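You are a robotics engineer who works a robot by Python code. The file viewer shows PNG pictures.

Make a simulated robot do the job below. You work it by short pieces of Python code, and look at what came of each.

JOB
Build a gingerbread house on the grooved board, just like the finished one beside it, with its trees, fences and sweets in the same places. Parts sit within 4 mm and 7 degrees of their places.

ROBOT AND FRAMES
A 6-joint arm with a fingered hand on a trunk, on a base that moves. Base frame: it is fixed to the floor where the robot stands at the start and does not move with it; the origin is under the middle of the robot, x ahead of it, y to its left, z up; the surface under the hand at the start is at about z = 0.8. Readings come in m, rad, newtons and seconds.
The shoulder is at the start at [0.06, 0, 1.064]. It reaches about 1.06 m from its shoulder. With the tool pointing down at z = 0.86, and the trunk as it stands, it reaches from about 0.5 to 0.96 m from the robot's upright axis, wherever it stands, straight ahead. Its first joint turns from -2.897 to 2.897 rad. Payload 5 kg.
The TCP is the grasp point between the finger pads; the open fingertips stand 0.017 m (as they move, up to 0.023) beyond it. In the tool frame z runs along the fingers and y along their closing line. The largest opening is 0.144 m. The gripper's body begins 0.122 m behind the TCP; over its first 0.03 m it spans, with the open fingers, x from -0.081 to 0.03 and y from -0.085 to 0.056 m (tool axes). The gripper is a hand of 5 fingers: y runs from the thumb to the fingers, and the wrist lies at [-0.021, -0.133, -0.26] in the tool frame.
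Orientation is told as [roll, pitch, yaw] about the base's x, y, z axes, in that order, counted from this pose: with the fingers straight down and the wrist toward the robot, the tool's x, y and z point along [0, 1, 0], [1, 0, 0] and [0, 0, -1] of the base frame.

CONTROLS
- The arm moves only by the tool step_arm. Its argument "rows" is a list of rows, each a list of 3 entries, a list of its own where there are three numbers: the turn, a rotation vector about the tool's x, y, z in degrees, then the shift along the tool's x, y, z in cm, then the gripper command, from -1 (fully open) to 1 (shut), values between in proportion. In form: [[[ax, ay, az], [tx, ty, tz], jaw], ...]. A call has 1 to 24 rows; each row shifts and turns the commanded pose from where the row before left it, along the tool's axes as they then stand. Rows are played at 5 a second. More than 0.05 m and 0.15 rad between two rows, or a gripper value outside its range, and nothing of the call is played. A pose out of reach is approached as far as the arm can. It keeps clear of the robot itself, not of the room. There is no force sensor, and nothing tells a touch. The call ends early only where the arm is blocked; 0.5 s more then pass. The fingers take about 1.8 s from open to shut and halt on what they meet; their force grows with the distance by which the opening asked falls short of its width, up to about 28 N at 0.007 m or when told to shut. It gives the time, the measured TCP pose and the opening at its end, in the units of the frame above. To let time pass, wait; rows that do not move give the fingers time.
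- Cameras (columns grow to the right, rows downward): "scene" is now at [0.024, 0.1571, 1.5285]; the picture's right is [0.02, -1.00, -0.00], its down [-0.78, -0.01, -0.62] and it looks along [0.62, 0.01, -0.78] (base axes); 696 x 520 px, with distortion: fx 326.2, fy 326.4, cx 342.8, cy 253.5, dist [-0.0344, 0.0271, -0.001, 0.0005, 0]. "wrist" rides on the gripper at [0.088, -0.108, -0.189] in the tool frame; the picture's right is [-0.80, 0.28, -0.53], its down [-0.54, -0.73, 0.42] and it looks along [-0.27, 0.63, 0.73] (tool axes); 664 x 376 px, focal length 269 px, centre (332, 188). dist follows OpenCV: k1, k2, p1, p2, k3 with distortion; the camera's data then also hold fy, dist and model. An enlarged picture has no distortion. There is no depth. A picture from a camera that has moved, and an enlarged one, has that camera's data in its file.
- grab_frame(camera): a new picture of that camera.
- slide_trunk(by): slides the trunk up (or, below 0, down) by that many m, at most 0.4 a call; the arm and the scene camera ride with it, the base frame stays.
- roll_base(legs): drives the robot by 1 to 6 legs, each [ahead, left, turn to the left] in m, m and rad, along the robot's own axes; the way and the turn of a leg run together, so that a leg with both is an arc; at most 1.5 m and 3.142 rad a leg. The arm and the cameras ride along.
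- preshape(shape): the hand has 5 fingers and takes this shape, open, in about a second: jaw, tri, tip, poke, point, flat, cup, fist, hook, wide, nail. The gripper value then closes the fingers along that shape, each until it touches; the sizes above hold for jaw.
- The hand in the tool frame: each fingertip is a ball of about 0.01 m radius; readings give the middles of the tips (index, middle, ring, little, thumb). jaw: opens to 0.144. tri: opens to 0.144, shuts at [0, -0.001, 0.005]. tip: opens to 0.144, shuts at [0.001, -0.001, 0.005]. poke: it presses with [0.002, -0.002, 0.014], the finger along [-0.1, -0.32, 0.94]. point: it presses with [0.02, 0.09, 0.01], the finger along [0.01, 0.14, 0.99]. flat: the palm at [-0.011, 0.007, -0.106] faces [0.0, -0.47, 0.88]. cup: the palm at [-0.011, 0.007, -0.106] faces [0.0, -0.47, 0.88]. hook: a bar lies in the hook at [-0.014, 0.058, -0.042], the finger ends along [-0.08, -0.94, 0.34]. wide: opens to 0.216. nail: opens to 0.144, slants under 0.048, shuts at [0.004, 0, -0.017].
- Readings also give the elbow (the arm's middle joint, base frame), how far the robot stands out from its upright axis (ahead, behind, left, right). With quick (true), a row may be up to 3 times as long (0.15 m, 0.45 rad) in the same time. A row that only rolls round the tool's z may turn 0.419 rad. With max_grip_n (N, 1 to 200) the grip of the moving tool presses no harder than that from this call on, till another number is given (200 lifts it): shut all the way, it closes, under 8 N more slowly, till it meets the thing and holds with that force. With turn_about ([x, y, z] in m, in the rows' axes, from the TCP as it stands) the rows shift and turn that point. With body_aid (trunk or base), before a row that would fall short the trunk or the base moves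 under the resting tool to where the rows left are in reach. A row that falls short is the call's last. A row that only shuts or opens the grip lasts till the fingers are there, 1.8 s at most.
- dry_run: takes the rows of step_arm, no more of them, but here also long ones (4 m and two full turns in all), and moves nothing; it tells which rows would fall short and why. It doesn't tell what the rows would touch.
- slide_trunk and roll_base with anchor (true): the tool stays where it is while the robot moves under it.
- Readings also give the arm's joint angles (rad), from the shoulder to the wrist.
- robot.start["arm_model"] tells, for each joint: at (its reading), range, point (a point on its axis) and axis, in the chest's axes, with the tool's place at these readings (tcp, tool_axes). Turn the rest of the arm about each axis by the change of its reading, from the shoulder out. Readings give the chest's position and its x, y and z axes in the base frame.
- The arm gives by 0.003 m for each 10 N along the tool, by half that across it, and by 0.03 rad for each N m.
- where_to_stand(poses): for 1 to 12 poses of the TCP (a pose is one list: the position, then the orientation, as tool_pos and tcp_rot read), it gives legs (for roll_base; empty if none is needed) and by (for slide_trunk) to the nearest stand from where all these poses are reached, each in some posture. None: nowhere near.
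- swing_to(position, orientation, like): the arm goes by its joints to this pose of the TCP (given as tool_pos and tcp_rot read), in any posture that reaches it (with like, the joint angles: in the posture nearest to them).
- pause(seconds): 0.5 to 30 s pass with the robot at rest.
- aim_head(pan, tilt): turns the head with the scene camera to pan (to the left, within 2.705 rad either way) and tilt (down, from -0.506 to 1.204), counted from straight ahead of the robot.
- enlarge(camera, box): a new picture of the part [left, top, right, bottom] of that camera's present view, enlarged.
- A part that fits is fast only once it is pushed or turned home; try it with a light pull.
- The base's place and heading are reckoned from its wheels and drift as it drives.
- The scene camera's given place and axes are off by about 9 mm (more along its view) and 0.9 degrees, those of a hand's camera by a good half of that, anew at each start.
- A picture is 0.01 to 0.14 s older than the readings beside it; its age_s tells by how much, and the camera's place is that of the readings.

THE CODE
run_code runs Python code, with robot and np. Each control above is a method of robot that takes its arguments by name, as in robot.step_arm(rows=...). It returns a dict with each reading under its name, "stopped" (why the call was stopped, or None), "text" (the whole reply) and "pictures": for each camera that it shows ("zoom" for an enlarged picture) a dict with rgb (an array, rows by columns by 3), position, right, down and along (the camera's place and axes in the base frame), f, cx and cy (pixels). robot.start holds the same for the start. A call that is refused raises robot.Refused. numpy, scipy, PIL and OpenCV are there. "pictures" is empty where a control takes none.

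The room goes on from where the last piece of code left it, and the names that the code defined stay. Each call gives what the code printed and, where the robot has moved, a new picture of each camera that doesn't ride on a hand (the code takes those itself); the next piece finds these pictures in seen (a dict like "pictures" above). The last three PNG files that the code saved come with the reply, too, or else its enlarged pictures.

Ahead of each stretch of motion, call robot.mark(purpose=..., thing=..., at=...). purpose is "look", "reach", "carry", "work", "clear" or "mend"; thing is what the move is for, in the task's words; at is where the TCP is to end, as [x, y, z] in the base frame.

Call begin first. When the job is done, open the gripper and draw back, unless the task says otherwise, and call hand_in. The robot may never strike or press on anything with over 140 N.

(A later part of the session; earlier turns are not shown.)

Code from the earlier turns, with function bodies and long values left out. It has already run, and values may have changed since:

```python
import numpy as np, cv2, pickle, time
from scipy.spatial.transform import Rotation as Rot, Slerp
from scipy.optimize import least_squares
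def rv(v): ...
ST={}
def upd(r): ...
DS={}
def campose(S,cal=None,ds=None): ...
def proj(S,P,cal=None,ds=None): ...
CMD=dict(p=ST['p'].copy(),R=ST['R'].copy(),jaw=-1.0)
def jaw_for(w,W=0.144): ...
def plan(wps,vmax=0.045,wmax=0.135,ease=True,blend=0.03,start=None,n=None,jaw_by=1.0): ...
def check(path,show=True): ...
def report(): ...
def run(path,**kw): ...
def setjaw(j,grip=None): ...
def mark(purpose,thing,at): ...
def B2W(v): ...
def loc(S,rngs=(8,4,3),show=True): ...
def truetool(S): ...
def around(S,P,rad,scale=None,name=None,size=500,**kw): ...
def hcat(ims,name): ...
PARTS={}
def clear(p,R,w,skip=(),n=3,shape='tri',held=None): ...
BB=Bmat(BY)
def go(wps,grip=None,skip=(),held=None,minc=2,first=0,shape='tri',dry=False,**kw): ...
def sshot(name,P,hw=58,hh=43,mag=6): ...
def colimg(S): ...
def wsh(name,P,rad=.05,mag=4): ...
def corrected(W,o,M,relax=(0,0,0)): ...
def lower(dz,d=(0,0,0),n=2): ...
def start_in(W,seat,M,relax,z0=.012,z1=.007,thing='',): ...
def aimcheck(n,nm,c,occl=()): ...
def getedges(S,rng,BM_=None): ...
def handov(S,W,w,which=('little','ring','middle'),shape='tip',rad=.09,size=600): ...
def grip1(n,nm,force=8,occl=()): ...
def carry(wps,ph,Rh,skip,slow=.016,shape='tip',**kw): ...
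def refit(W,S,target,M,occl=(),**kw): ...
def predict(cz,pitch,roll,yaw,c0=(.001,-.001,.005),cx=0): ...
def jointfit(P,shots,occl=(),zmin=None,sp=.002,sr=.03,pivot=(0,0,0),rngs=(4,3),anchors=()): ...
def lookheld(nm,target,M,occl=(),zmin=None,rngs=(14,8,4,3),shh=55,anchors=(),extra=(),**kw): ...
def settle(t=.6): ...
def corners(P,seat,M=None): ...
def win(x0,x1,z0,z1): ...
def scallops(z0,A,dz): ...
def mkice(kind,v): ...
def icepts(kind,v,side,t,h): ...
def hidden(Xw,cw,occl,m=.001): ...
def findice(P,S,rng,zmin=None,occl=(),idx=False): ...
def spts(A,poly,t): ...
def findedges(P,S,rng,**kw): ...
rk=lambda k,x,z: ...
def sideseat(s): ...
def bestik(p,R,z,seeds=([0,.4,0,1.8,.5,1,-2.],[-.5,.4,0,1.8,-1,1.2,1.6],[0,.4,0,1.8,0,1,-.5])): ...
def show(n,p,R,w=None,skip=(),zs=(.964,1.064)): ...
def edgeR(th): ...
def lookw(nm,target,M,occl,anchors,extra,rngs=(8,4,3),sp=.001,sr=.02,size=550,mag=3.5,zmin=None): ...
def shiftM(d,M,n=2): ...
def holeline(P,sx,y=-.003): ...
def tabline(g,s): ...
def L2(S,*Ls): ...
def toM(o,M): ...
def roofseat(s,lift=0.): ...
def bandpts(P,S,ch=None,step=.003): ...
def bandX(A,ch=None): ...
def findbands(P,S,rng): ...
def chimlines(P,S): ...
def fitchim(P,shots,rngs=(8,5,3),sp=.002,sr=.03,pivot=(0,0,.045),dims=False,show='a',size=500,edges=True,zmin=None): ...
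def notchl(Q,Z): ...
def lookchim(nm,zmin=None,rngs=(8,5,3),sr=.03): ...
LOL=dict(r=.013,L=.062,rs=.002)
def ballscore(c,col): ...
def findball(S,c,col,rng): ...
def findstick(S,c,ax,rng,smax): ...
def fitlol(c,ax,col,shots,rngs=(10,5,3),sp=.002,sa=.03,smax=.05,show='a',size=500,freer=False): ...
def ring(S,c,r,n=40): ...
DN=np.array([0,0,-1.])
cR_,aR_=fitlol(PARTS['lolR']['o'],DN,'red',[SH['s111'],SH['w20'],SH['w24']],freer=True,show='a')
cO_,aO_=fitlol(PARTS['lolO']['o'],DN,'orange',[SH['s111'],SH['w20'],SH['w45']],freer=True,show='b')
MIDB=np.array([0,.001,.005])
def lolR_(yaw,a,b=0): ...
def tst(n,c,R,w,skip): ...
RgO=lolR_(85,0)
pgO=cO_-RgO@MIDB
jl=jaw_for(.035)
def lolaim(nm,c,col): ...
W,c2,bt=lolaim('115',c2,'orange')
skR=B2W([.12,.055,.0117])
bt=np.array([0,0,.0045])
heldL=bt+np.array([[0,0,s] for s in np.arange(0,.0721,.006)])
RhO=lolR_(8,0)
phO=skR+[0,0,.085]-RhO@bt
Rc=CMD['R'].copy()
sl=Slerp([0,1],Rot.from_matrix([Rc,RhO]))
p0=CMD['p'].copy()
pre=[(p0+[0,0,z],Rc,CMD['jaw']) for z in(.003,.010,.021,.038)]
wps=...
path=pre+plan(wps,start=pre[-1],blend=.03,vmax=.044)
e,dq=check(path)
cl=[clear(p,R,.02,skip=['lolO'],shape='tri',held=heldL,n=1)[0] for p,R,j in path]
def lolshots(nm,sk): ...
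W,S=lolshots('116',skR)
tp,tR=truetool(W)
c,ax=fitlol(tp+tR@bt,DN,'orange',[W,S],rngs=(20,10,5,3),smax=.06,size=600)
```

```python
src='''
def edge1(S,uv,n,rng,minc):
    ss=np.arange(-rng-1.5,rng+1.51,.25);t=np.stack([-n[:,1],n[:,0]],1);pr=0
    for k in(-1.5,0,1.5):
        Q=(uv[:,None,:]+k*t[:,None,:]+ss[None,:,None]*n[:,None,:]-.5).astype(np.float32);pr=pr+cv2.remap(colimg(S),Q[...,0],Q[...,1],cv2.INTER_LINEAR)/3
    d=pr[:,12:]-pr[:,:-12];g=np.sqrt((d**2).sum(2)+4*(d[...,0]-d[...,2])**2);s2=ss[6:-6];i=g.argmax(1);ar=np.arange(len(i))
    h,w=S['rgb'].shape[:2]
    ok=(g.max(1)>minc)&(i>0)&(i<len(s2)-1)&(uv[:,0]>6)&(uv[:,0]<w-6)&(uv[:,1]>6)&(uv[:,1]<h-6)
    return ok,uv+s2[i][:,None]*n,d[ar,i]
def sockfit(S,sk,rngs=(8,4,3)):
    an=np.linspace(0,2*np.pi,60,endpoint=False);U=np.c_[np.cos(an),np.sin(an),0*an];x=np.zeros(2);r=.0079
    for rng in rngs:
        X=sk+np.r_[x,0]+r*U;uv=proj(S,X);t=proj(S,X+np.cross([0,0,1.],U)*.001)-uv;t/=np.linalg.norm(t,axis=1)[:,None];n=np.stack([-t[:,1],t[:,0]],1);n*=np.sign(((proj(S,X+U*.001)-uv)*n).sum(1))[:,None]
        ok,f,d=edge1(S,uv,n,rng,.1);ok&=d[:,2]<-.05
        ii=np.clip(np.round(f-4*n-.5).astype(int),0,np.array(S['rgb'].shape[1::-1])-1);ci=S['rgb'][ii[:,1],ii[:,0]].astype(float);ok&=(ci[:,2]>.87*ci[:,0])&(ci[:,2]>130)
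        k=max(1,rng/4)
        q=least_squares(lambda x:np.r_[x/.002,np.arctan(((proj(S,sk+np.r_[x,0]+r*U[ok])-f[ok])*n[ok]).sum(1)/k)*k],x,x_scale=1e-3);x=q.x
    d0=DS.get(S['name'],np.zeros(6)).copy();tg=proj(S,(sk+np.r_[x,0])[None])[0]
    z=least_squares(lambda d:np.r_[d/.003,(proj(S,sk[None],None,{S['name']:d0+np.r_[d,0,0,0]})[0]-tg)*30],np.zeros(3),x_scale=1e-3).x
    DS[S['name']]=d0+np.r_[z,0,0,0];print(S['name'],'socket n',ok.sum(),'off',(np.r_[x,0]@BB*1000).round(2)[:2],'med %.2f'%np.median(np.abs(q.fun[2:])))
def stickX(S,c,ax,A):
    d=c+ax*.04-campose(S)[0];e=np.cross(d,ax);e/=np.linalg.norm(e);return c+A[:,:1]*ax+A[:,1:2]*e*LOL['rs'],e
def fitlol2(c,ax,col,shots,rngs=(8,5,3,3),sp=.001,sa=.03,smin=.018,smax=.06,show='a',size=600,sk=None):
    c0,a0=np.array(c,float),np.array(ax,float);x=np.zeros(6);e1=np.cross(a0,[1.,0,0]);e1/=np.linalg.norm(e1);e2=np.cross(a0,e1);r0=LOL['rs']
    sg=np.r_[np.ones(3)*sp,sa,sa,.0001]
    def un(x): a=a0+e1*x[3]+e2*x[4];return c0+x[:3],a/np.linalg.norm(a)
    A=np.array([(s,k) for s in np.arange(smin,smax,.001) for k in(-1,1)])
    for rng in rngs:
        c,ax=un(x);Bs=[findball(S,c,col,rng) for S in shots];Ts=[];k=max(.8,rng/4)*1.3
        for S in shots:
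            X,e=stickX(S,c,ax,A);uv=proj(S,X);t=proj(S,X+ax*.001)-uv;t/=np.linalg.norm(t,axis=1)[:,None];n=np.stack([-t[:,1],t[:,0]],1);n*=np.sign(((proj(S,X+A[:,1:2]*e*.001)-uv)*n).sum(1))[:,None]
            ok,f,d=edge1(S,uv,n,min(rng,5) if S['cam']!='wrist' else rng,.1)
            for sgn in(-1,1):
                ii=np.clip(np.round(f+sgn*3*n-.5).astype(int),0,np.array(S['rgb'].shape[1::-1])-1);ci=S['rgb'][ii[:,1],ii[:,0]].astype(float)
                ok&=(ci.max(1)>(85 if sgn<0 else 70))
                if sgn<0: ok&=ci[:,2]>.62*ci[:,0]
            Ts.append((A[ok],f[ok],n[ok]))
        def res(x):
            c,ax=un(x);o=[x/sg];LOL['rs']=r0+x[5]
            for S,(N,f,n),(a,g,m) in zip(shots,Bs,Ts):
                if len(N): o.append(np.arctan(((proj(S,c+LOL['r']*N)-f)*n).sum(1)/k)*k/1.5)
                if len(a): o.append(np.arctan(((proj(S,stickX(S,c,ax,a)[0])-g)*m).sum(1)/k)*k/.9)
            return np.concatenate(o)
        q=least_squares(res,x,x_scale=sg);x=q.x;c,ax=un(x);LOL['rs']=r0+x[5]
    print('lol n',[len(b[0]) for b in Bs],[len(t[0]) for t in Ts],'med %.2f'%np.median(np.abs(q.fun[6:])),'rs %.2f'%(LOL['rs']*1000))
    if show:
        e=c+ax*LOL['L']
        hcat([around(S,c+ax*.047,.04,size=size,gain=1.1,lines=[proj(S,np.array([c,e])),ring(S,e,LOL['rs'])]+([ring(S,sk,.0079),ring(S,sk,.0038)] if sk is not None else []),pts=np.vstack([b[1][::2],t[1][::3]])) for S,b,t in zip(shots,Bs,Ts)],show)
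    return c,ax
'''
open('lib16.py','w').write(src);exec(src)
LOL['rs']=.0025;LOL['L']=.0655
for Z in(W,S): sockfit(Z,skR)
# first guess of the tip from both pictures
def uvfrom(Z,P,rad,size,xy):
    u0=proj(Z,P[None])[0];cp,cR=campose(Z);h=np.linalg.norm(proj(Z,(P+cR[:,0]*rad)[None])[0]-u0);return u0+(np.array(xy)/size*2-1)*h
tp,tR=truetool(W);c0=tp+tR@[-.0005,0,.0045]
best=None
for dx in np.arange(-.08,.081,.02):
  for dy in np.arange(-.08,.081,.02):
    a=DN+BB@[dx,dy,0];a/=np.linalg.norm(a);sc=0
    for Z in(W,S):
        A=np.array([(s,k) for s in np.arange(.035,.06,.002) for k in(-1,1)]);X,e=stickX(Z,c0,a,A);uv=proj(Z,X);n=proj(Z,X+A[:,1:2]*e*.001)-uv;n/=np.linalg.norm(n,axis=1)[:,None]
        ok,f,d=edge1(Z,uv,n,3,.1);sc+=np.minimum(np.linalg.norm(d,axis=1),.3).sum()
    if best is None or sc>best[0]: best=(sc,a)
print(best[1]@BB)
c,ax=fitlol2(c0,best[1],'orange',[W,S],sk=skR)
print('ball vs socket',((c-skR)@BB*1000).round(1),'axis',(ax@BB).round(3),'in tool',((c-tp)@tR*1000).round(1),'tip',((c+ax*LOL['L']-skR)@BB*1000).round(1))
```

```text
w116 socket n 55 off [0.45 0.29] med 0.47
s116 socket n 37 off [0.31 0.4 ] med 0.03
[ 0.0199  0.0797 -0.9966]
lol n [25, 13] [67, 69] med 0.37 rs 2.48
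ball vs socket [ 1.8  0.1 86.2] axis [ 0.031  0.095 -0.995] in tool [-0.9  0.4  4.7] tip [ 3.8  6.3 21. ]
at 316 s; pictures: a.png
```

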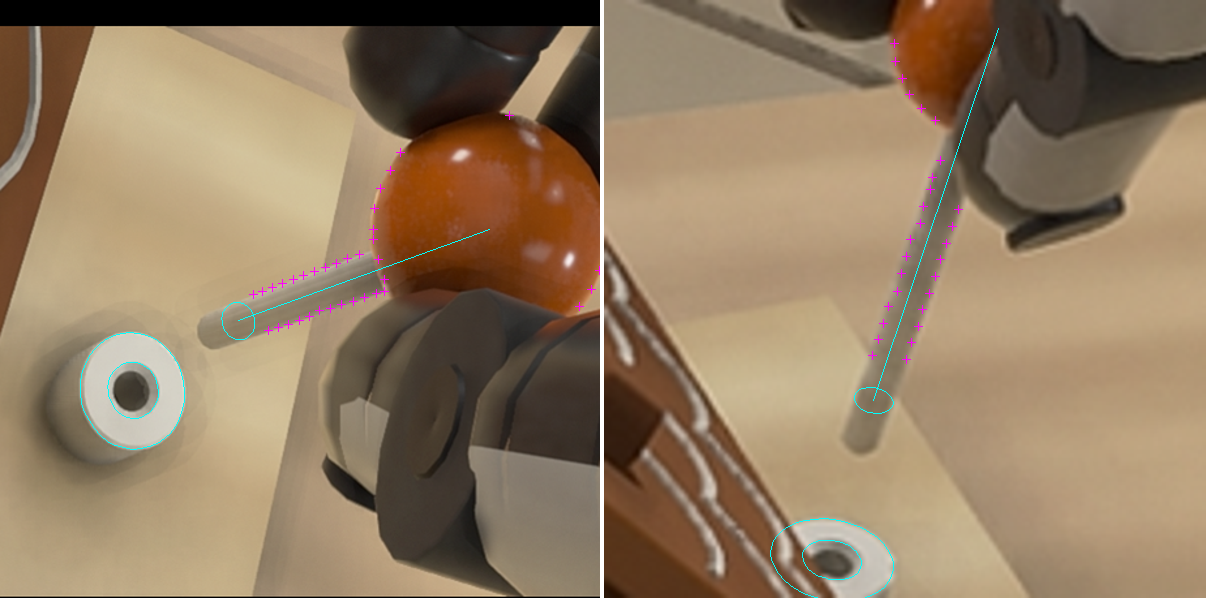

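```python
src='''
def endX(S,c,ax,L,an):
    e=c+ax*L;u=campose(S)[0]-e;u-=ax*(u@ax);u/=np.linalg.norm(u);v=np.cross(ax,u);U=np.cos(an)[:,None]*u+np.sin(an)[:,None]*v
    return e+LOL['rs']*U,U
def fitlol3(c,ax,col,shots,rngs=(8,5,3,3),sp=.001,sa=.04,sL=1e-6,smin=.018,smax=None,end=True,show='a',size=600,sk=None):
    c0,a0=np.array(c,float),np.array(ax,float);x=np.zeros(6);e1=np.cross(a0,[1.,0,0]);e1/=np.linalg.norm(e1);e2=np.cross(a0,e1);L0=LOL['L']
    sg=np.r_[np.ones(3)*sp,sa,sa,sL]
    def un(x): a=a0+e1*x[3]+e2*x[4];return c0+x[:3],a/np.linalg.norm(a),L0+x[5]
    A=np.array([(s,k) for s in np.arange(smin,smax or L0-.001,.001) for k in(-1,1)]);AN=np.radians(np.linspace(-50,50,15))
    for rng in rngs:
        c,ax,L=un(x);Bs=[findball(S,c,col,rng) for S in shots];Ts=[];Es=[];k=max(.8,rng/4)*1.3
        for S in shots:
            X,e=stickX(S,c,ax,A);uv=proj(S,X);t=proj(S,X+ax*.001)-uv;t/=np.linalg.norm(t,axis=1)[:,None];n=np.stack([-t[:,1],t[:,0]],1);n*=np.sign(((proj(S,X+A[:,1:2]*e*.001)-uv)*n).sum(1))[:,None]
            ok,f,d=edge1(S,uv,n,min(rng,5) if S['cam']!='wrist' else rng,.1)
            for sgn in(-1,1):
                ii=np.clip(np.round(f+sgn*3*n-.5).astype(int),0,np.array(S['rgb'].shape[1::-1])-1);ci=S['rgb'][ii[:,1],ii[:,0]].astype(float)
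                ok&=(ci.max(1)>(85 if sgn<0 else 70))
                if sgn<0: ok&=ci[:,2]>.62*ci[:,0]
            Ts.append((A[ok],f[ok],n[ok]))
            X,U=endX(S,c,ax,L,AN);uv=proj(S,X);t=proj(S,X+np.cross(ax,U)*.001)-uv;t/=np.linalg.norm(t,axis=1)[:,None];n=np.stack([-t[:,1],t[:,0]],1);n*=np.sign(((proj(S,X+U*.001)-uv)*n).sum(1))[:,None]
            ok,f,d=edge1(S,uv,n,rng,.1);ok&=bool(end);Es.append((AN[ok],f[ok],n[ok]))
        def res(x):
            c,ax,L=un(x);o=[x/sg]
            for S,(N,f,n),(a,g,m),(an,g2,m2) in zip(shots,Bs,Ts,Es):
                if len(N): o.append(np.arctan(((proj(S,c+LOL['r']*N)-f)*n).sum(1)/k)*k/1.5)
                if len(a): o.append(np.arctan(((proj(S,stickX(S,c,ax,a)[0])-g)*m).sum(1)/k)*k/1.5)
                if len(an): o.append(np.arctan(((proj(S,endX(S,c,ax,L,an)[0])-g2)*m2).sum(1)/k)*k/.9)
            return np.concatenate(o)
        q=least_squares(res,x,x_scale=sg);x=q.x;c,ax,LOL['L']=un(x)
    sd=np.sqrt(np.diag(np.linalg.pinv((q.jac*sg).T@(q.jac*sg))))*sg
    print('lol n',[len(b[0]) for b in Bs],[len(t[0]) for t in Ts],[len(t[0]) for t in Es],'med %.2f'%np.median(np.abs(q.fun[6:])),'L %.1f'%(LOL['L']*1000),'sd',(sd[[0,1,2,5]]*1000).round(2),np.degrees(sd[3:5]).round(2))
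    e=c+ax*LOL['L']
    if sk is not None: print('ball',((c-sk)@BB*1000).round(1),'tilt deg',np.degrees(ax@BB)[:2].round(1),'TIP',((e-sk)@BB*1000).round(2))
    if show:
        hcat([around(S,c+ax*.052,.04,size=size,gain=1.1,lines=[proj(S,np.array([c,e])),ring(S,e,LOL['rs'])]+([ring(S,sk,.0079),ring(S,sk,.0038)] if sk is not None else []),pts=np.vstack([b[1][::2],t[1][::3],u[1][::3]])) for S,b,t,u in zip(shots,Bs,Ts,Es)],show)
    return c,ax
'''
open('lib17.py','w').write(src);exec(src)
LOL['L']=.0725
for a0 in(ax,(DN+BB@[.0,.05,0])/np.linalg.norm(DN+BB@[.0,.05,0])):
    c1_,ax1_=fitlol3(c,a0,'orange',[W,S],rngs=(12,8,5,3,3),sL=.003,sk=skR)
c,ax=c1_,ax1_
print('in tool',((c-tp)@tR*1000).round(1),np.degrees(ax@tR).round(1))
```

```text
lol n [25, 13] [93, 94] [15, 15] med 0.17 L 71.9 sd [0.33 0.21 0.5  0.62] [0.19 0.26]
ball [ 1.8  0.2 86.2] tilt deg [1.3 5. ] TIP [ 3.38  6.4  14.57]
lol n [25, 13] [91, 92] [15, 15] med 0.18 L 71.7 sd [0.33 0.21 0.51 0.63] [0.19 0.26]
ball [ 1.8  0.2 86.1] tilt deg [1.2 4.9] TIP [ 3.37  6.39 14.59]
in tool [-0.9  0.5  4.9] [-0.   5.1 57.1]
at 316 s; pictures: a.png
```

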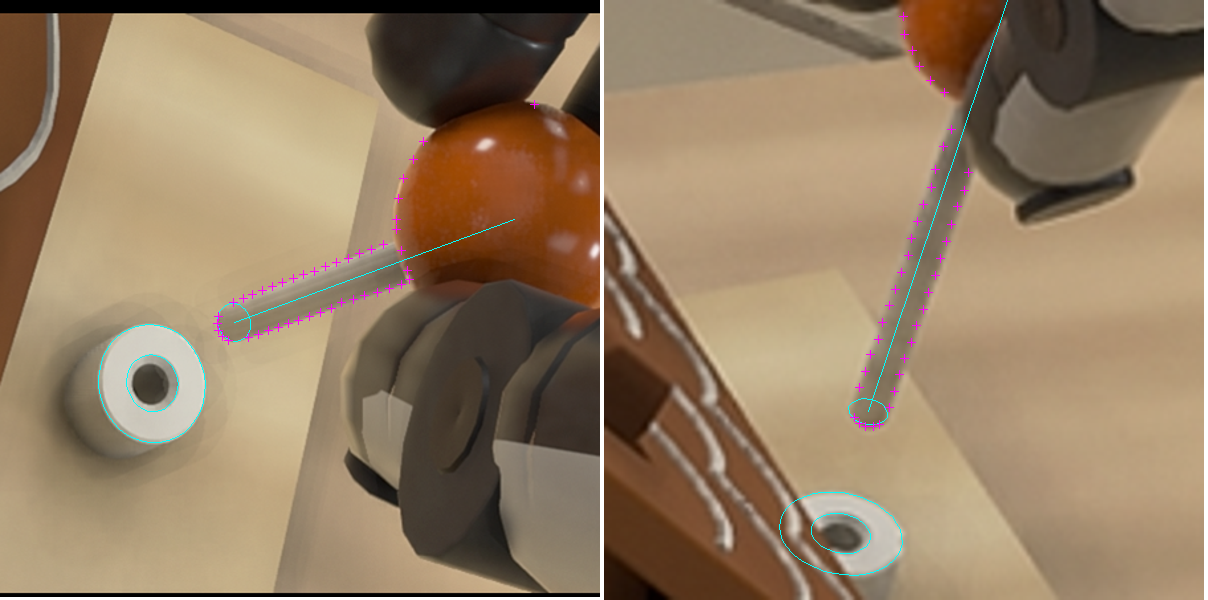

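```python
LOL['L']=.072
def lolcorr(W,c,ax,sk,h):
    """command pose that puts the stick upright with its tip h over the socket"""
    tp,tR=truetool(W);w=np.cross(ax,DN);dR=rv(w/np.linalg.norm(w)*np.arcsin(np.linalg.norm(w)))
    c2=sk+[0,0,h+LOL['L']];tp2=c2+dR@(tp-c)
    return CMD['p']+(tp2-tp),dR@CMD['R']
def lollook(nm,sk,col,ct,at,**kw):
    W,S=lolshots(nm,sk)
    for Z in(W,S): sockfit(Z,sk)
    tp,tR=truetool(W);c,ax=fitlol3(tp+tR@ct,tR@at,col,[W,S],sk=sk,**kw)
    print('in tool',((c-tp)@tR*1000).round(1),np.degrees(ax@tR)[:2].round(1),'true-cmd',((tp-CMD['p'])@BB*1000).round(1))
    return W,S,c,ax,(c-tp)@tR,ax@tR
ct,at=(c-tp)@tR,ax@tR
p,R=lolcorr(W,c,ax,skR,.010)
print((p-CMD['p'])@BB*1000,clear(p-[0,0,.032],R,.036,skip=['lolO'],shape='tri'))
go([(p,R,None)],skip=['lolO'],shape='tri',wmax=.04);settle()
W,S,c,ax,ct,at=lollook('117',skR,'orange',ct,at,rngs=(8,5,3,3))
```

```text
[-1.7399  0.1954 -4.0183] [(16.9, 'r3', 'index'), (31.1, 'g4', 'index'), (38.3, 'sock1', 'middle')]
rows 4 ikerr 0.0000 max dq 0.06 min|q6| 0.63 qend [ 0.2   0.68  0.    1.3   0.1   0.77 -0.73]
clear [((27.3, 'r3', 'index'), 3)]
t 317.2 p [ 0.8    -0.0918  0.9191] rpy [0.29 5.1  8.31] err mm [ 0.6 -0.2  0.9] deg [-0.16  0.02  0.3 ] width 0.0166 stopped None chest z 1.0626
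w117 cam-tool [ 1.6  1.  -0.6] fk-tool [ 0.8 -0.5  2.9] [-0.04  0.09 -0.04] [-0.02 -0.13 -0.1 ]
w117 socket n 48 off [-0.28  1.35] med 0.64
s117 socket n 36 off [0.38 0.5 ] med 0.06
lol n [24, 14] [88, 95] [15, 15] med 0.31 L 72.0 sd [0.17 0.11 0.25 0.  ] [0.08 0.11]
ball [ 0.2  0.3 81.4] tilt deg [-0.4  0.1] TIP [-0.29  0.44  9.44]
in tool [-1.3  0.8  5.5] [-0.   5.2] true-cmd [ 0.6 -0.   1.6]
at 318 s; pictures: scene, a.png
```

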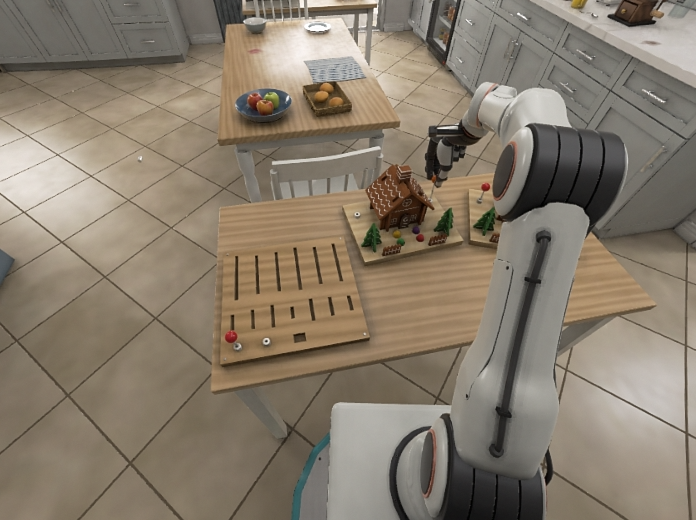

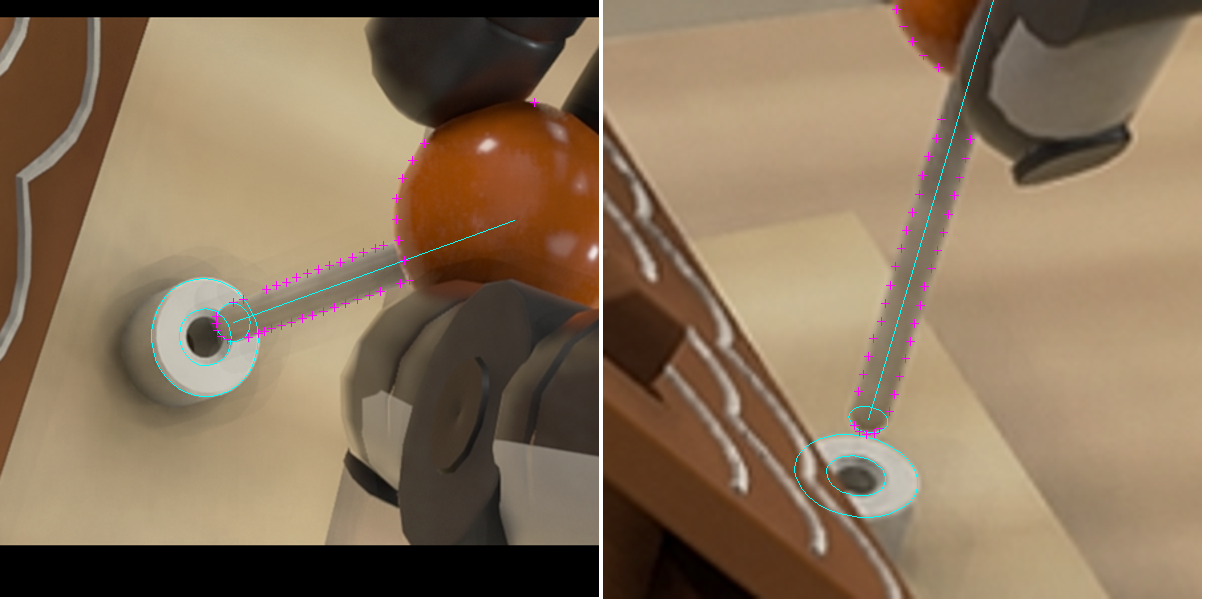

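```python
p0=CMD['p'].copy()
run([(p0+BB@[.0003,-.0004,-z],CMD['R'],CMD['jaw']) for z in(.003,.0075,.0105,.0128)]);settle()
W,S,c,ax,ct2,at2=lollook('118',skR,'orange',ct,at,rngs=(5,3,3),end=False,smax=.062,sp=.0005,sa=.02)
hcat([around(Z,skR+[0,0,.003],.014,size=450) for Z in(W,S)],'b')
```

```text
t 318.8 p [ 0.7995 -0.0912  0.9097] rpy [0.29 4.98 8.19] err mm [0.4 0.8 4.3] deg [-0.14 -0.09  0.19] width 0.0174 stopped None chest z 1.0628
w118 cam-tool [-0.6  0.4 -2.5] fk-tool [ 0.2 -1.   1.9] [0.1  0.21 0.2 ] [-0.06  0.02  0.07]
w118 socket n 40 off [-0.7   0.46] med 0.50
s118 socket n 25 off [0.29 0.4 ] med 0.17
lol n [24, 15] [74, 77] [0, 0] med 0.30 L 72.0 sd [0.21 0.15 0.34 0.  ] [0.32 0.45]
ball [ 0.2 -0.  71.7] tilt deg [-0.8 -0.7] TIP [-0.76 -0.84 -0.25]
in tool [-1.4  1.1  5. ] [0.3 4.2] true-cmd [ 0.2 -0.3  4.1]
at 319 s; pictures: scene, a.png, b.png
```

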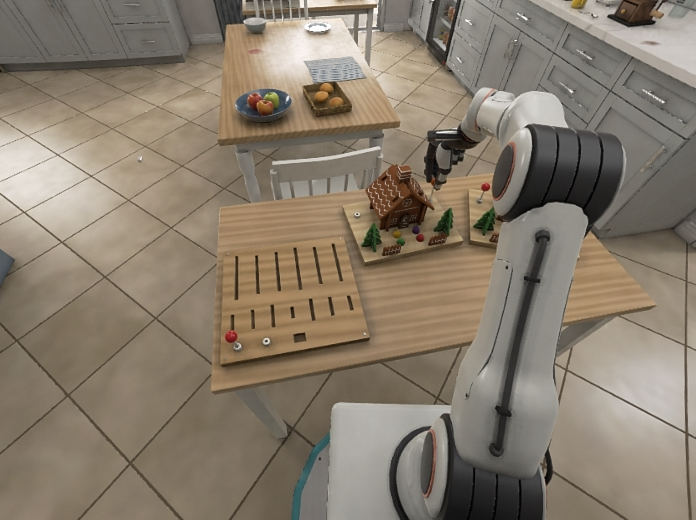

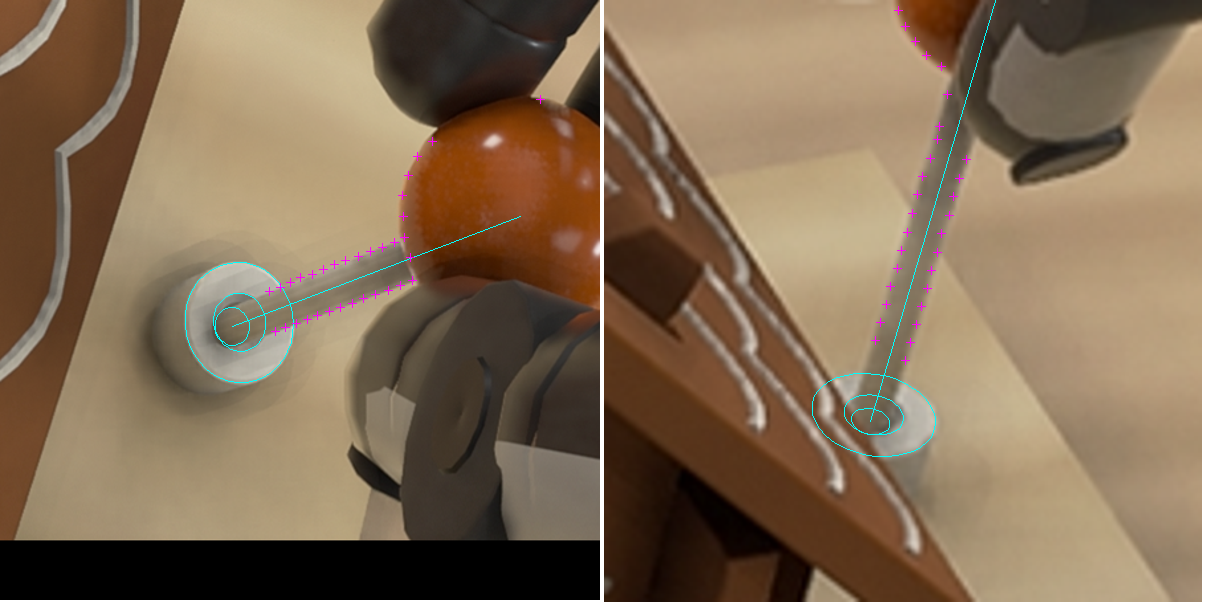

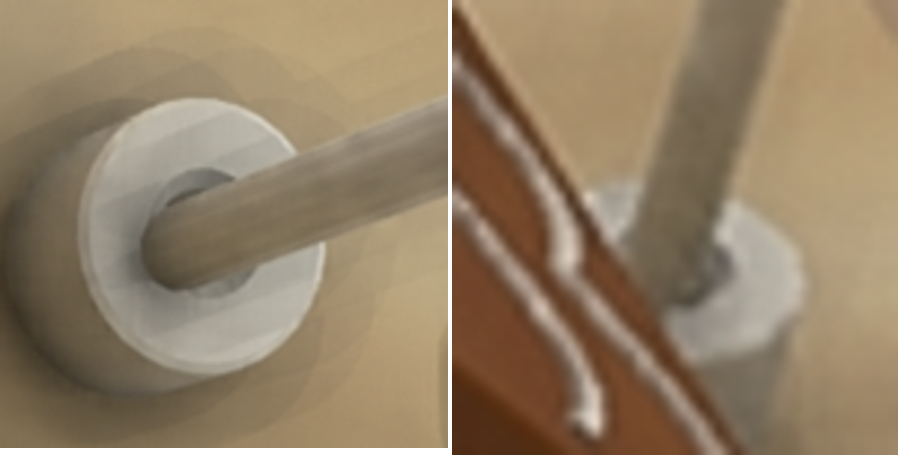

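```python
mark('mend','orange lollipop',skR+[0,0,.078])
shiftM([.0003,.0003,.0042],BB,n=2);settle()
W,S,c,ax,ct2,at2=lollook('119',skR,'orange',ct,at,rngs=(5,3,3),end=False,smax=.066,sp=.0005,sa=.02)
hcat([around(Z,skR+[0,0,.001],.011,size=600,lines=[ring(Z,c+ax*LOL['L'],.0025),ring(Z,skR,.0038),ring(Z,skR,.0079)]) for Z in(W,S)]+[around(W,skR+[0,0,.001],.011,size=600)],'b')
```

```text
t 320.0 p [ 0.7996 -0.0912  0.9101] rpy [0.46 5.1  8.31] err mm [0.1 1.  0.5] deg [0.01 0.04 0.29] width 0.0174 stopped None chest z 1.0625
w119 cam-tool [-0.4 -0.6 -1.5] fk-tool [ 0.4 -1.1  1.7] [-0.03  0.09  0.03] [-0.11 -0.05 -0.08]
w119 socket n 41 off [-0.34  0.53] med 0.53
s119 socket n 27 off [0.36 0.29] med 0.05
lol n [23, 15] [79, 86] [0, 0] med 0.18 L 72.0 sd [0.21 0.15 0.35 0.  ] [0.29 0.43]
ball [ 0.   0.1 72.1] tilt deg [-1. -1.] TIP [-1.22 -1.19  0.16]
in tool [-1.2  1.   5.2] [0.4 4. ] true-cmd [-0.1 -0.4  0.5]
at 321 s; pictures: scene, a.png, b.png
```

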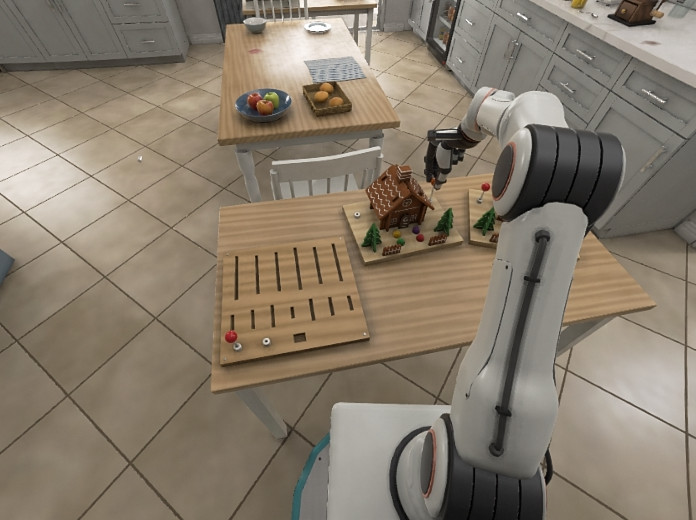

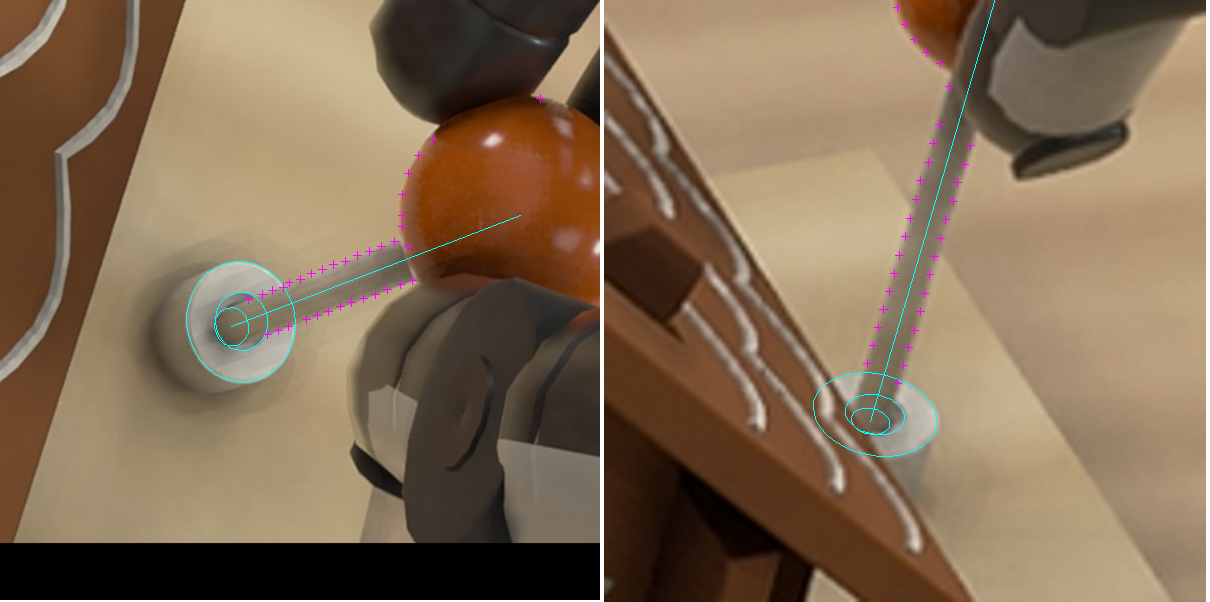

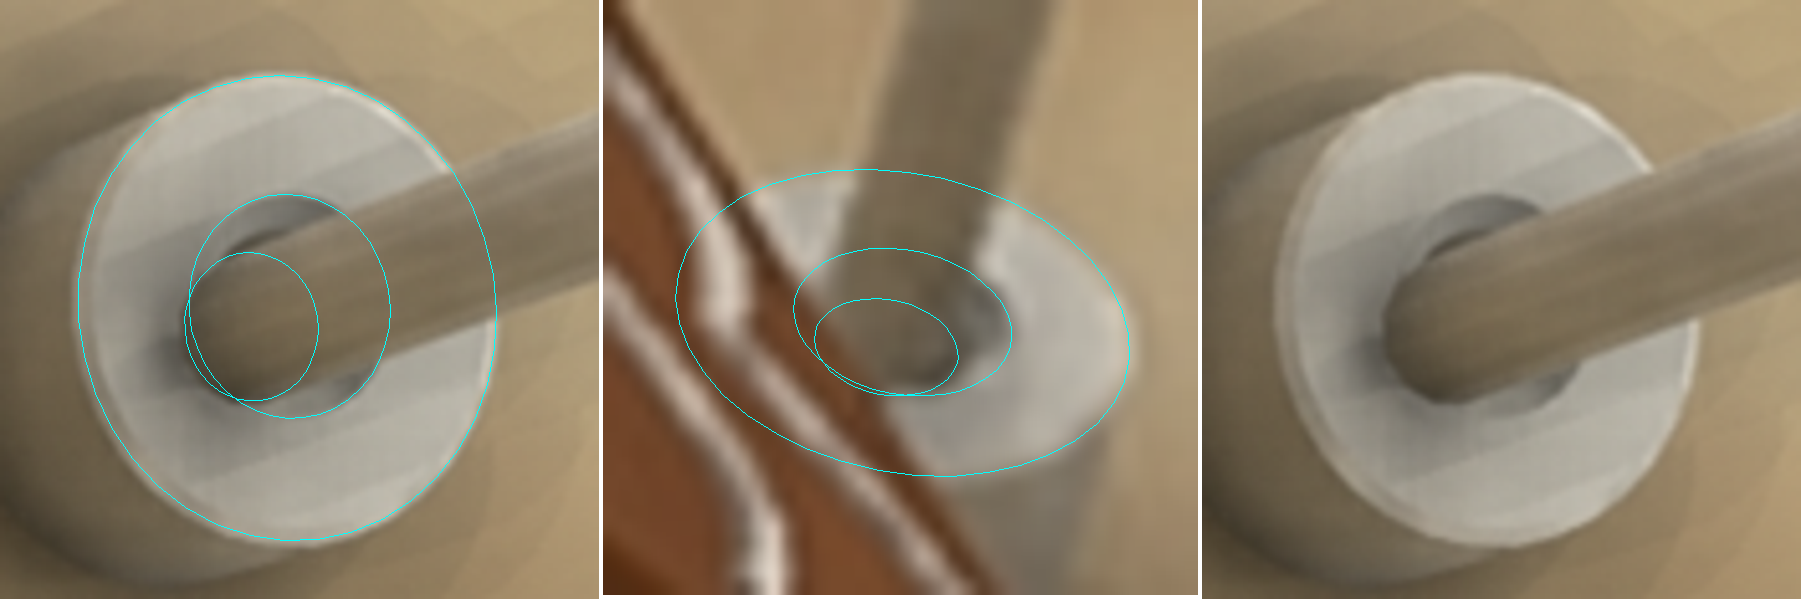

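```python
ct,at=ct2,at2
p,R=lolcorr(W,c,ax,skR,.0015);print((p-CMD['p'])@BB*1000)
run([(CMD['p']+[0,0,.0014],CMD['R'],CMD['jaw']),(p,R,CMD['jaw'])]);settle()
def tipview(W,S,c,ax,sk): hcat([around(Z,sk+[0,0,.001],.011,size=500,lines=[ring(Z,c+ax*LOL['L'],.0025),ring(Z,sk,.0038),ring(Z,sk,.0079)]) for Z in(W,S)]+[around(W,sk+[0,0,.001],.011,size=500)],'b')
W,S,c,ax,ct2,at2=lollook('120',skR,'orange',ct,at,rngs=(5,3,3),end=False,smax=.066,sp=.0005,sa=.02,show=None)
tipview(W,S,c,ax,skR)
```

```text
[-0.0951 -0.1553  1.3365]
t 321.5 p [ 0.7979 -0.0926  0.9115] rpy [-0.57  3.84  8.19] err mm [-1.4 -0.4  0.6] deg [-0.19 -0.11  0.25] width 0.0174 stopped None chest z 1.0626
w120 cam-tool [ 1.4  1.1 -1.7] fk-tool [1.9 1.6 2.2] [ 0.08  0.18 -0.01] [ 0.01 -0.08  0.03]
w120 socket n 42 off [0.12 0.34] med 0.68
s120 socket n 27 off [0.35 0.29] med 0.05
lol n [23, 14] [81, 87] [0, 0] med 0.31 L 72.0 sd [0.22 0.15 0.34 0.  ] [0.29 0.42]
ball [-0.4  0.2 74.1] tilt deg [0.2 0.2] TIP [-0.07  0.47  2.05]
in tool [-1.2  1.   5.2] [0.5 4. ] true-cmd [-0.4 -0.2  1.1]
at 322 s; pictures: scene, b.png
```

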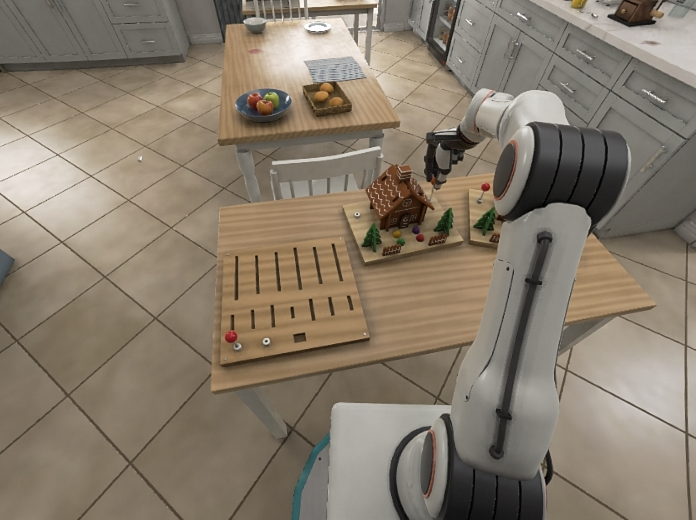

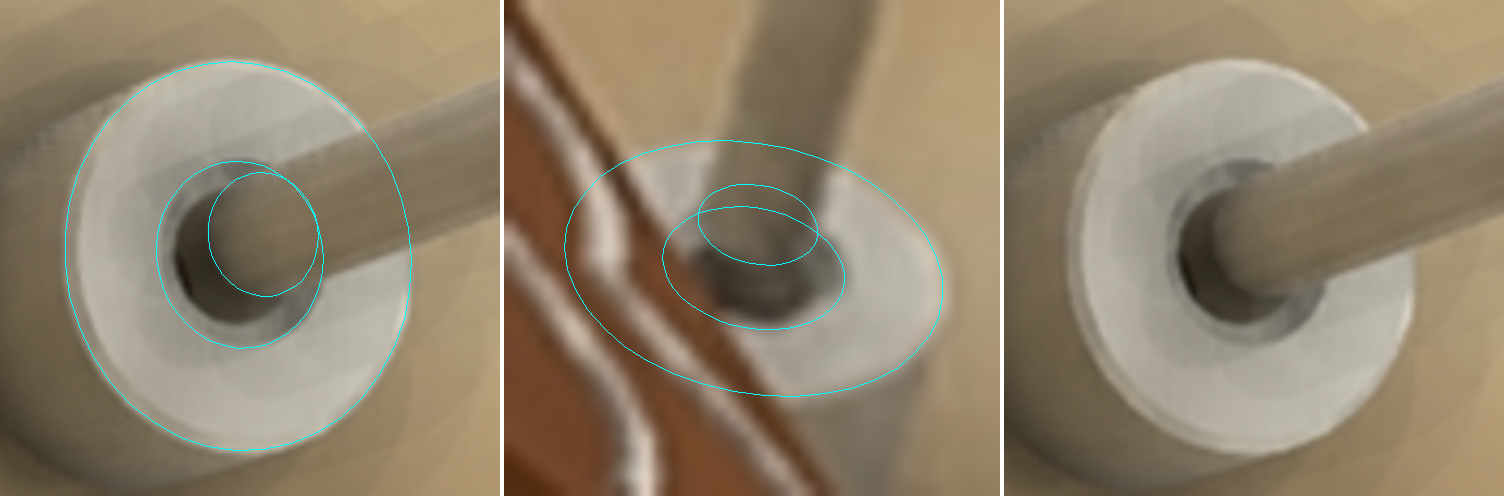

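```python
mark('carry','orange lollipop',skR+[0,0,.0555])
p0=CMD['p'].copy()
run([(p0+BB@[0,0,-z],CMD['R'],CMD['jaw']) for z in(.0018,.0036,.0052)]);settle()
W,S,c,ax,ct2,at2=lollook('121',skR,'orange',ct,at,rngs=(5,3,3),end=False,smax=.062,sp=.0005,sa=.02,show=None)
tipview(W,S,c,ax,skR)
```

```text
t 322.9 p [ 0.7999 -0.0933  0.9059] rpy [-0.57  3.72  8.19] err mm [ 0.6 -1.1  0.2] deg [-0.18 -0.22  0.25] width 0.0174 stopped None chest z 1.0626
w121 cam-tool [-0.3  1.  -0.5] fk-tool [0.6 0.9 4.1] [-0.01  0.22  0.15] [ 0.05 -0.16 -0.05]
w121 socket n 40 off [0.33 0.93] med 0.49
s121 socket n 27 off [0.4  0.32] med 0.15
lol n [23, 13] [73, 79] [0, 0] med 0.31 L 72.0 sd [0.22 0.15 0.34 0.  ] [0.32 0.46]
ball [ 0.6  0.1 68.8] tilt deg [0.3 0.4] TIP [ 0.94  0.59 -3.23]
in tool [-1.2  1.   5.2] [0.4 4.2] true-cmd [ 0.5 -0.3  1. ]
at 324 s; pictures: scene, b.png
```

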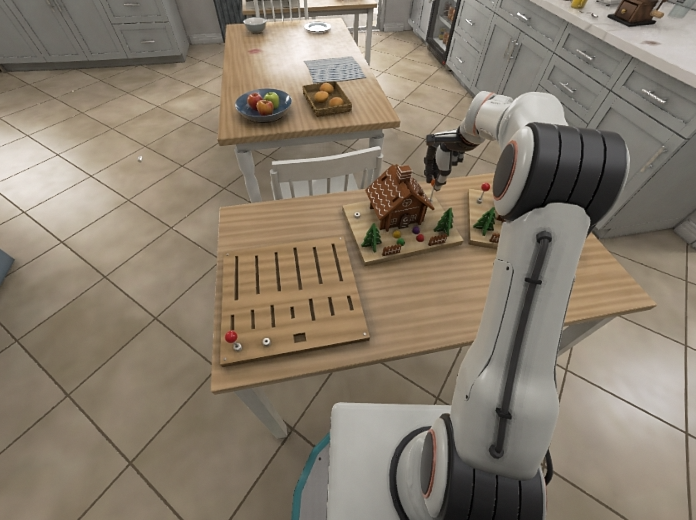

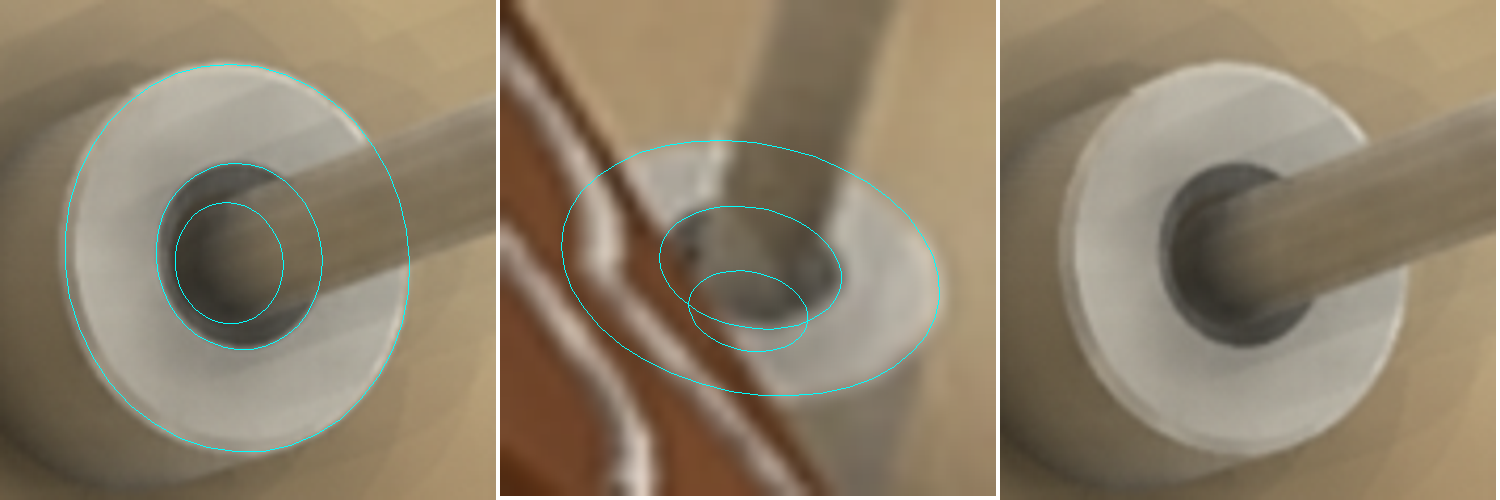

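```python
p0=CMD['p'].copy()
run([(p0+BB@[-.0004,-.0001,-z],CMD['R'],CMD['jaw']) for z in(.003,.007,.011)])
if ST['p'][2]-CMD['p'][2]<.0022:
    run([(p0+BB@[-.0004,-.0001,-z],CMD['R'],CMD['jaw']) for z in(.0145,.017,.0186)])
settle()
W,S,c,ax,ct2,at2=lollook('122',skR,'orange',ct,at,rngs=(5,3,3),end=False,smax=.044,sp=.0007,sa=.02)
```

```text
t 324.5 p [ 0.7995 -0.0917  0.895 ] rpy [-0.57  3.84  8.19] err mm [0.4 0.1 0.3] deg [-0.19 -0.11  0.25] width 0.0174 stopped None chest z 1.0626
t 325.5 p [ 0.799  -0.0919  0.8885] rpy [-0.57  3.72  8.19] err mm [-0.1 -0.1  1.4] deg [-0.18 -0.22  0.25] width 0.0174 stopped None chest z 1.0626
w122 cam-tool [-0.6 -0.3  0.1] fk-tool [ 0.7 -0.4  3.1] [0.02 0.15 0.02] [ 0.07 -0.12 -0.05]
w122 socket n 34 off [0.11 0.99] med 0.48
s122 socket n 19 off [0.43 0.35] med 0.23
lol n [23, 14] [37, 41] [0, 0] med 0.31 L 72.0 sd [0.26 0.19 0.42 0.  ] [0.47 0.66]
ball [ 0.  -0.6 51. ] tilt deg [0.5 0.6] TIP [  0.66   0.22 -20.97]
in tool [-1.3  1.1  5.4] [0.2 4.4] true-cmd [ 0.2 -1.   2. ]
at 326 s; pictures: scene, a.png
```

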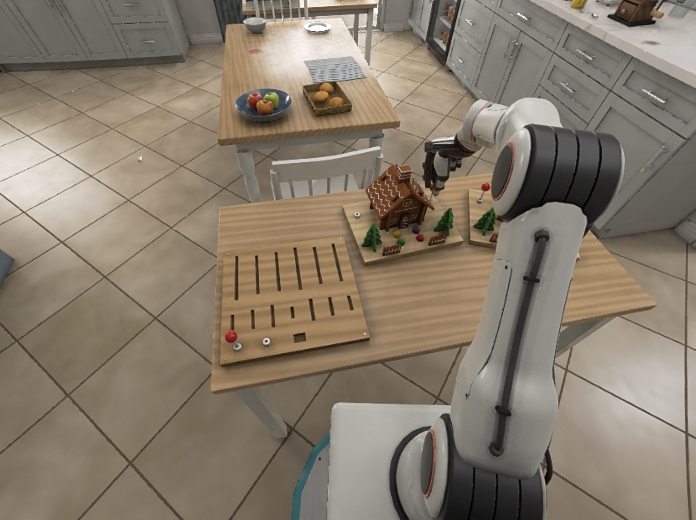

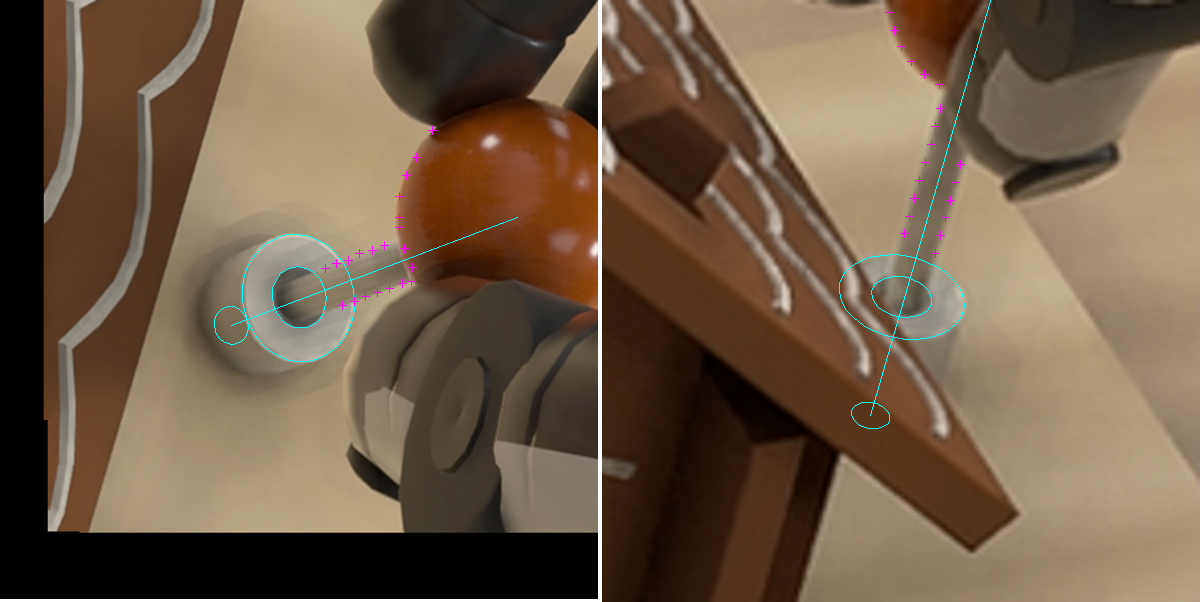

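```python
PARTS['lolO']['o']=skR+[0,0,.051]
RgR=lolR_(90,0);pgR=cR_-RgR@MIDB
Rc=CMD['R'].copy();p0=CMD['p']+[0,0,.0008];sl=Slerp([0,1],Rot.from_matrix([Rc,RgR]))
pre=[(p0+[0,0,z],Rc,jl) for z in(.008,.026)]
wps=[(p0+[-.005,0,.075],None,None),(B2W([.07,-.04,.185]),sl(.15).as_matrix(),None),(B2W([-.1,-.1,.185]),sl(.45).as_matrix(),None),(np.array([.37,.34,.975]),sl(.93).as_matrix(),None),(pgR+[0.003,0,.055],RgR,None),(pgR+[0,0,.010],RgR,None)]
path=pre+plan(wps,start=pre[-1],blend=.03,vmax=.045)
e,dq=check(path)
cl=[clear(p,R,.035,shape='tri',n=1)[0] for p,R,j in path];print(cl)
assert e<.002 and min(c[0] for c in cl)>4
mark('clear','orange lollipop',p0+[0,0,.075])
run([(p0,Rc,CMD['jaw'])]);setjaw(jl);print(ST['fingertips'])
mark('reach','red lollipop',pgR)
run(path);settle()
W,c2,bt=lolaim('123',cR_,'red')
```

```text
rows 22 ikerr 0.0000 max dq 0.15 min|q6| 0.61 qend [-0.8   0.05  0.    2.29  0.84  0.61 -1.74]
[(5.9, 'lolO', 'middle'), (13.3, 'lolO', 'middle'), (30.6, 'lolO', 'middle'), (53.3, 'g4', 'index'), (53.6, 'chim', 'index'), (37.4, 'chim', 'index'), (27.9, 'r3', 'index'), (28.4, 'r6', 'middle'), (54.2, 'r6', 'middle'), (80.5, 'tu5', 'middle'), (83.7, 'tu5', 'middle'), (105.9, 'tu5', 'middle'), (140.1, 'tu5', 'middle'), (154.8, 'rack', 'middle'), (151.0, 'rack', 'middle'), (147.1, 'rack', 'middle'), (116.5, 'lolR', 'index'), (81.4, 'lolR', 'index'), (50.5, 'lolR', 'index'), (30.7, 'lolR', 'index'), (14.7, 'lolR', 'index'), (7.5, 'lolR', 'index')]
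t 326.4 p [ 0.7994 -0.0928  0.8893] rpy [-0.69  3.72  8.19] err mm [ 0.3 -1.   1.4] deg [-0.29 -0.24  0.26] width 0.0174 stopped None chest z 1.0626
t 327.9 p [ 0.7994 -0.0928  0.8893] rpy [-0.69  3.72  8.19] err mm [ 0.3 -1.   1.4] deg [-0.29 -0.24  0.26] width 0.0357 stopped None chest z 1.0626
[[0.013, 0.0273, 0.0066], [-0.0132, 0.0283, 0.0059], [-0.035, -0.0098, -0.079], [-0.0519, -0.0109, -0.0899], [0.0004, -0.0287, 0.0038]]
t 333.4 p [0.3064 0.4026 0.8945] rpy [ 0.06  0.17 90.07] err mm [ 0.5 -1.6 -2.6] deg [-0.17  0.06  0.07] width 0.0359 stopped None chest z 1.0623
w123 cam-tool [-0.2  0.3 -0.3] fk-tool [-0.5  0.5  2.5] [-0.3  -0.13  0.02] [-0.07 -0.17  0.07]
lol n [68] [15] stick w [5.1] med 0.27 sd [0.24 0.28 0.5 ] [0.15 0.13] r 12.6
ball moved [ 1.3  0.9 -1.5] ball in tool [-1.3  3.2 14.5]
at 334 s; pictures: scene, a.png
```

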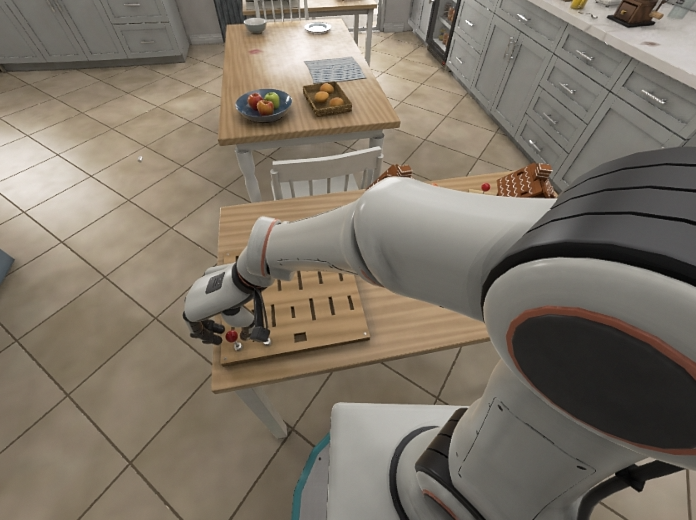

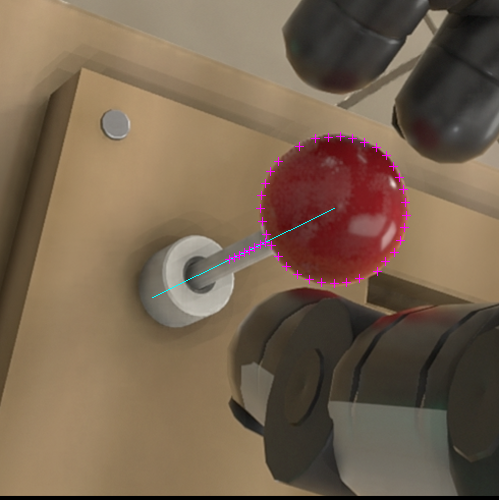

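```python
shiftM([0,.0016,.0083],CMD['R'],n=2)
setjaw(1.0,grip=8)
print(ST['fingertips'])
W,c2,bt_=lolaim('124',c2,'red')
```

```text
t 334.8 p [0.305  0.4042 0.8864] rpy [ 0.17  0.17 90.07] err mm [-0.9 -1.6 -2.4] deg [-0.17  0.17  0.07] width 0.0359 stopped None chest z 1.0623
t 336.1 p [0.3052 0.404  0.8865] rpy [ 0.06  0.17 90.07] err mm [-0.7 -1.8 -2.3] deg [-0.17  0.06  0.07] width 0.015 stopped None chest z 1.0623
[[0.0123, 0.0162, 0.0061], [-0.012, 0.0171, 0.0051], [-0.0354, -0.0099, -0.0799], [-0.052, -0.0105, -0.0897], [-0.0003, -0.0214, 0.0035]]
w124 cam-tool [1.2 0.3 0.5] fk-tool [-0.4  0.1  1.5] [-0.28  0.07 -0.  ] [-0.13  0.06  0.03]
lol n [25] [12] stick w [5.1] med 0.49 sd [0.47 0.55 1.04] [0.17 0.16] r 12.6
ball moved [-0.5 -2.   0.2] ball in tool [-1.2 -0.   6.4]
at 336 s; pictures: scene, a.png
```

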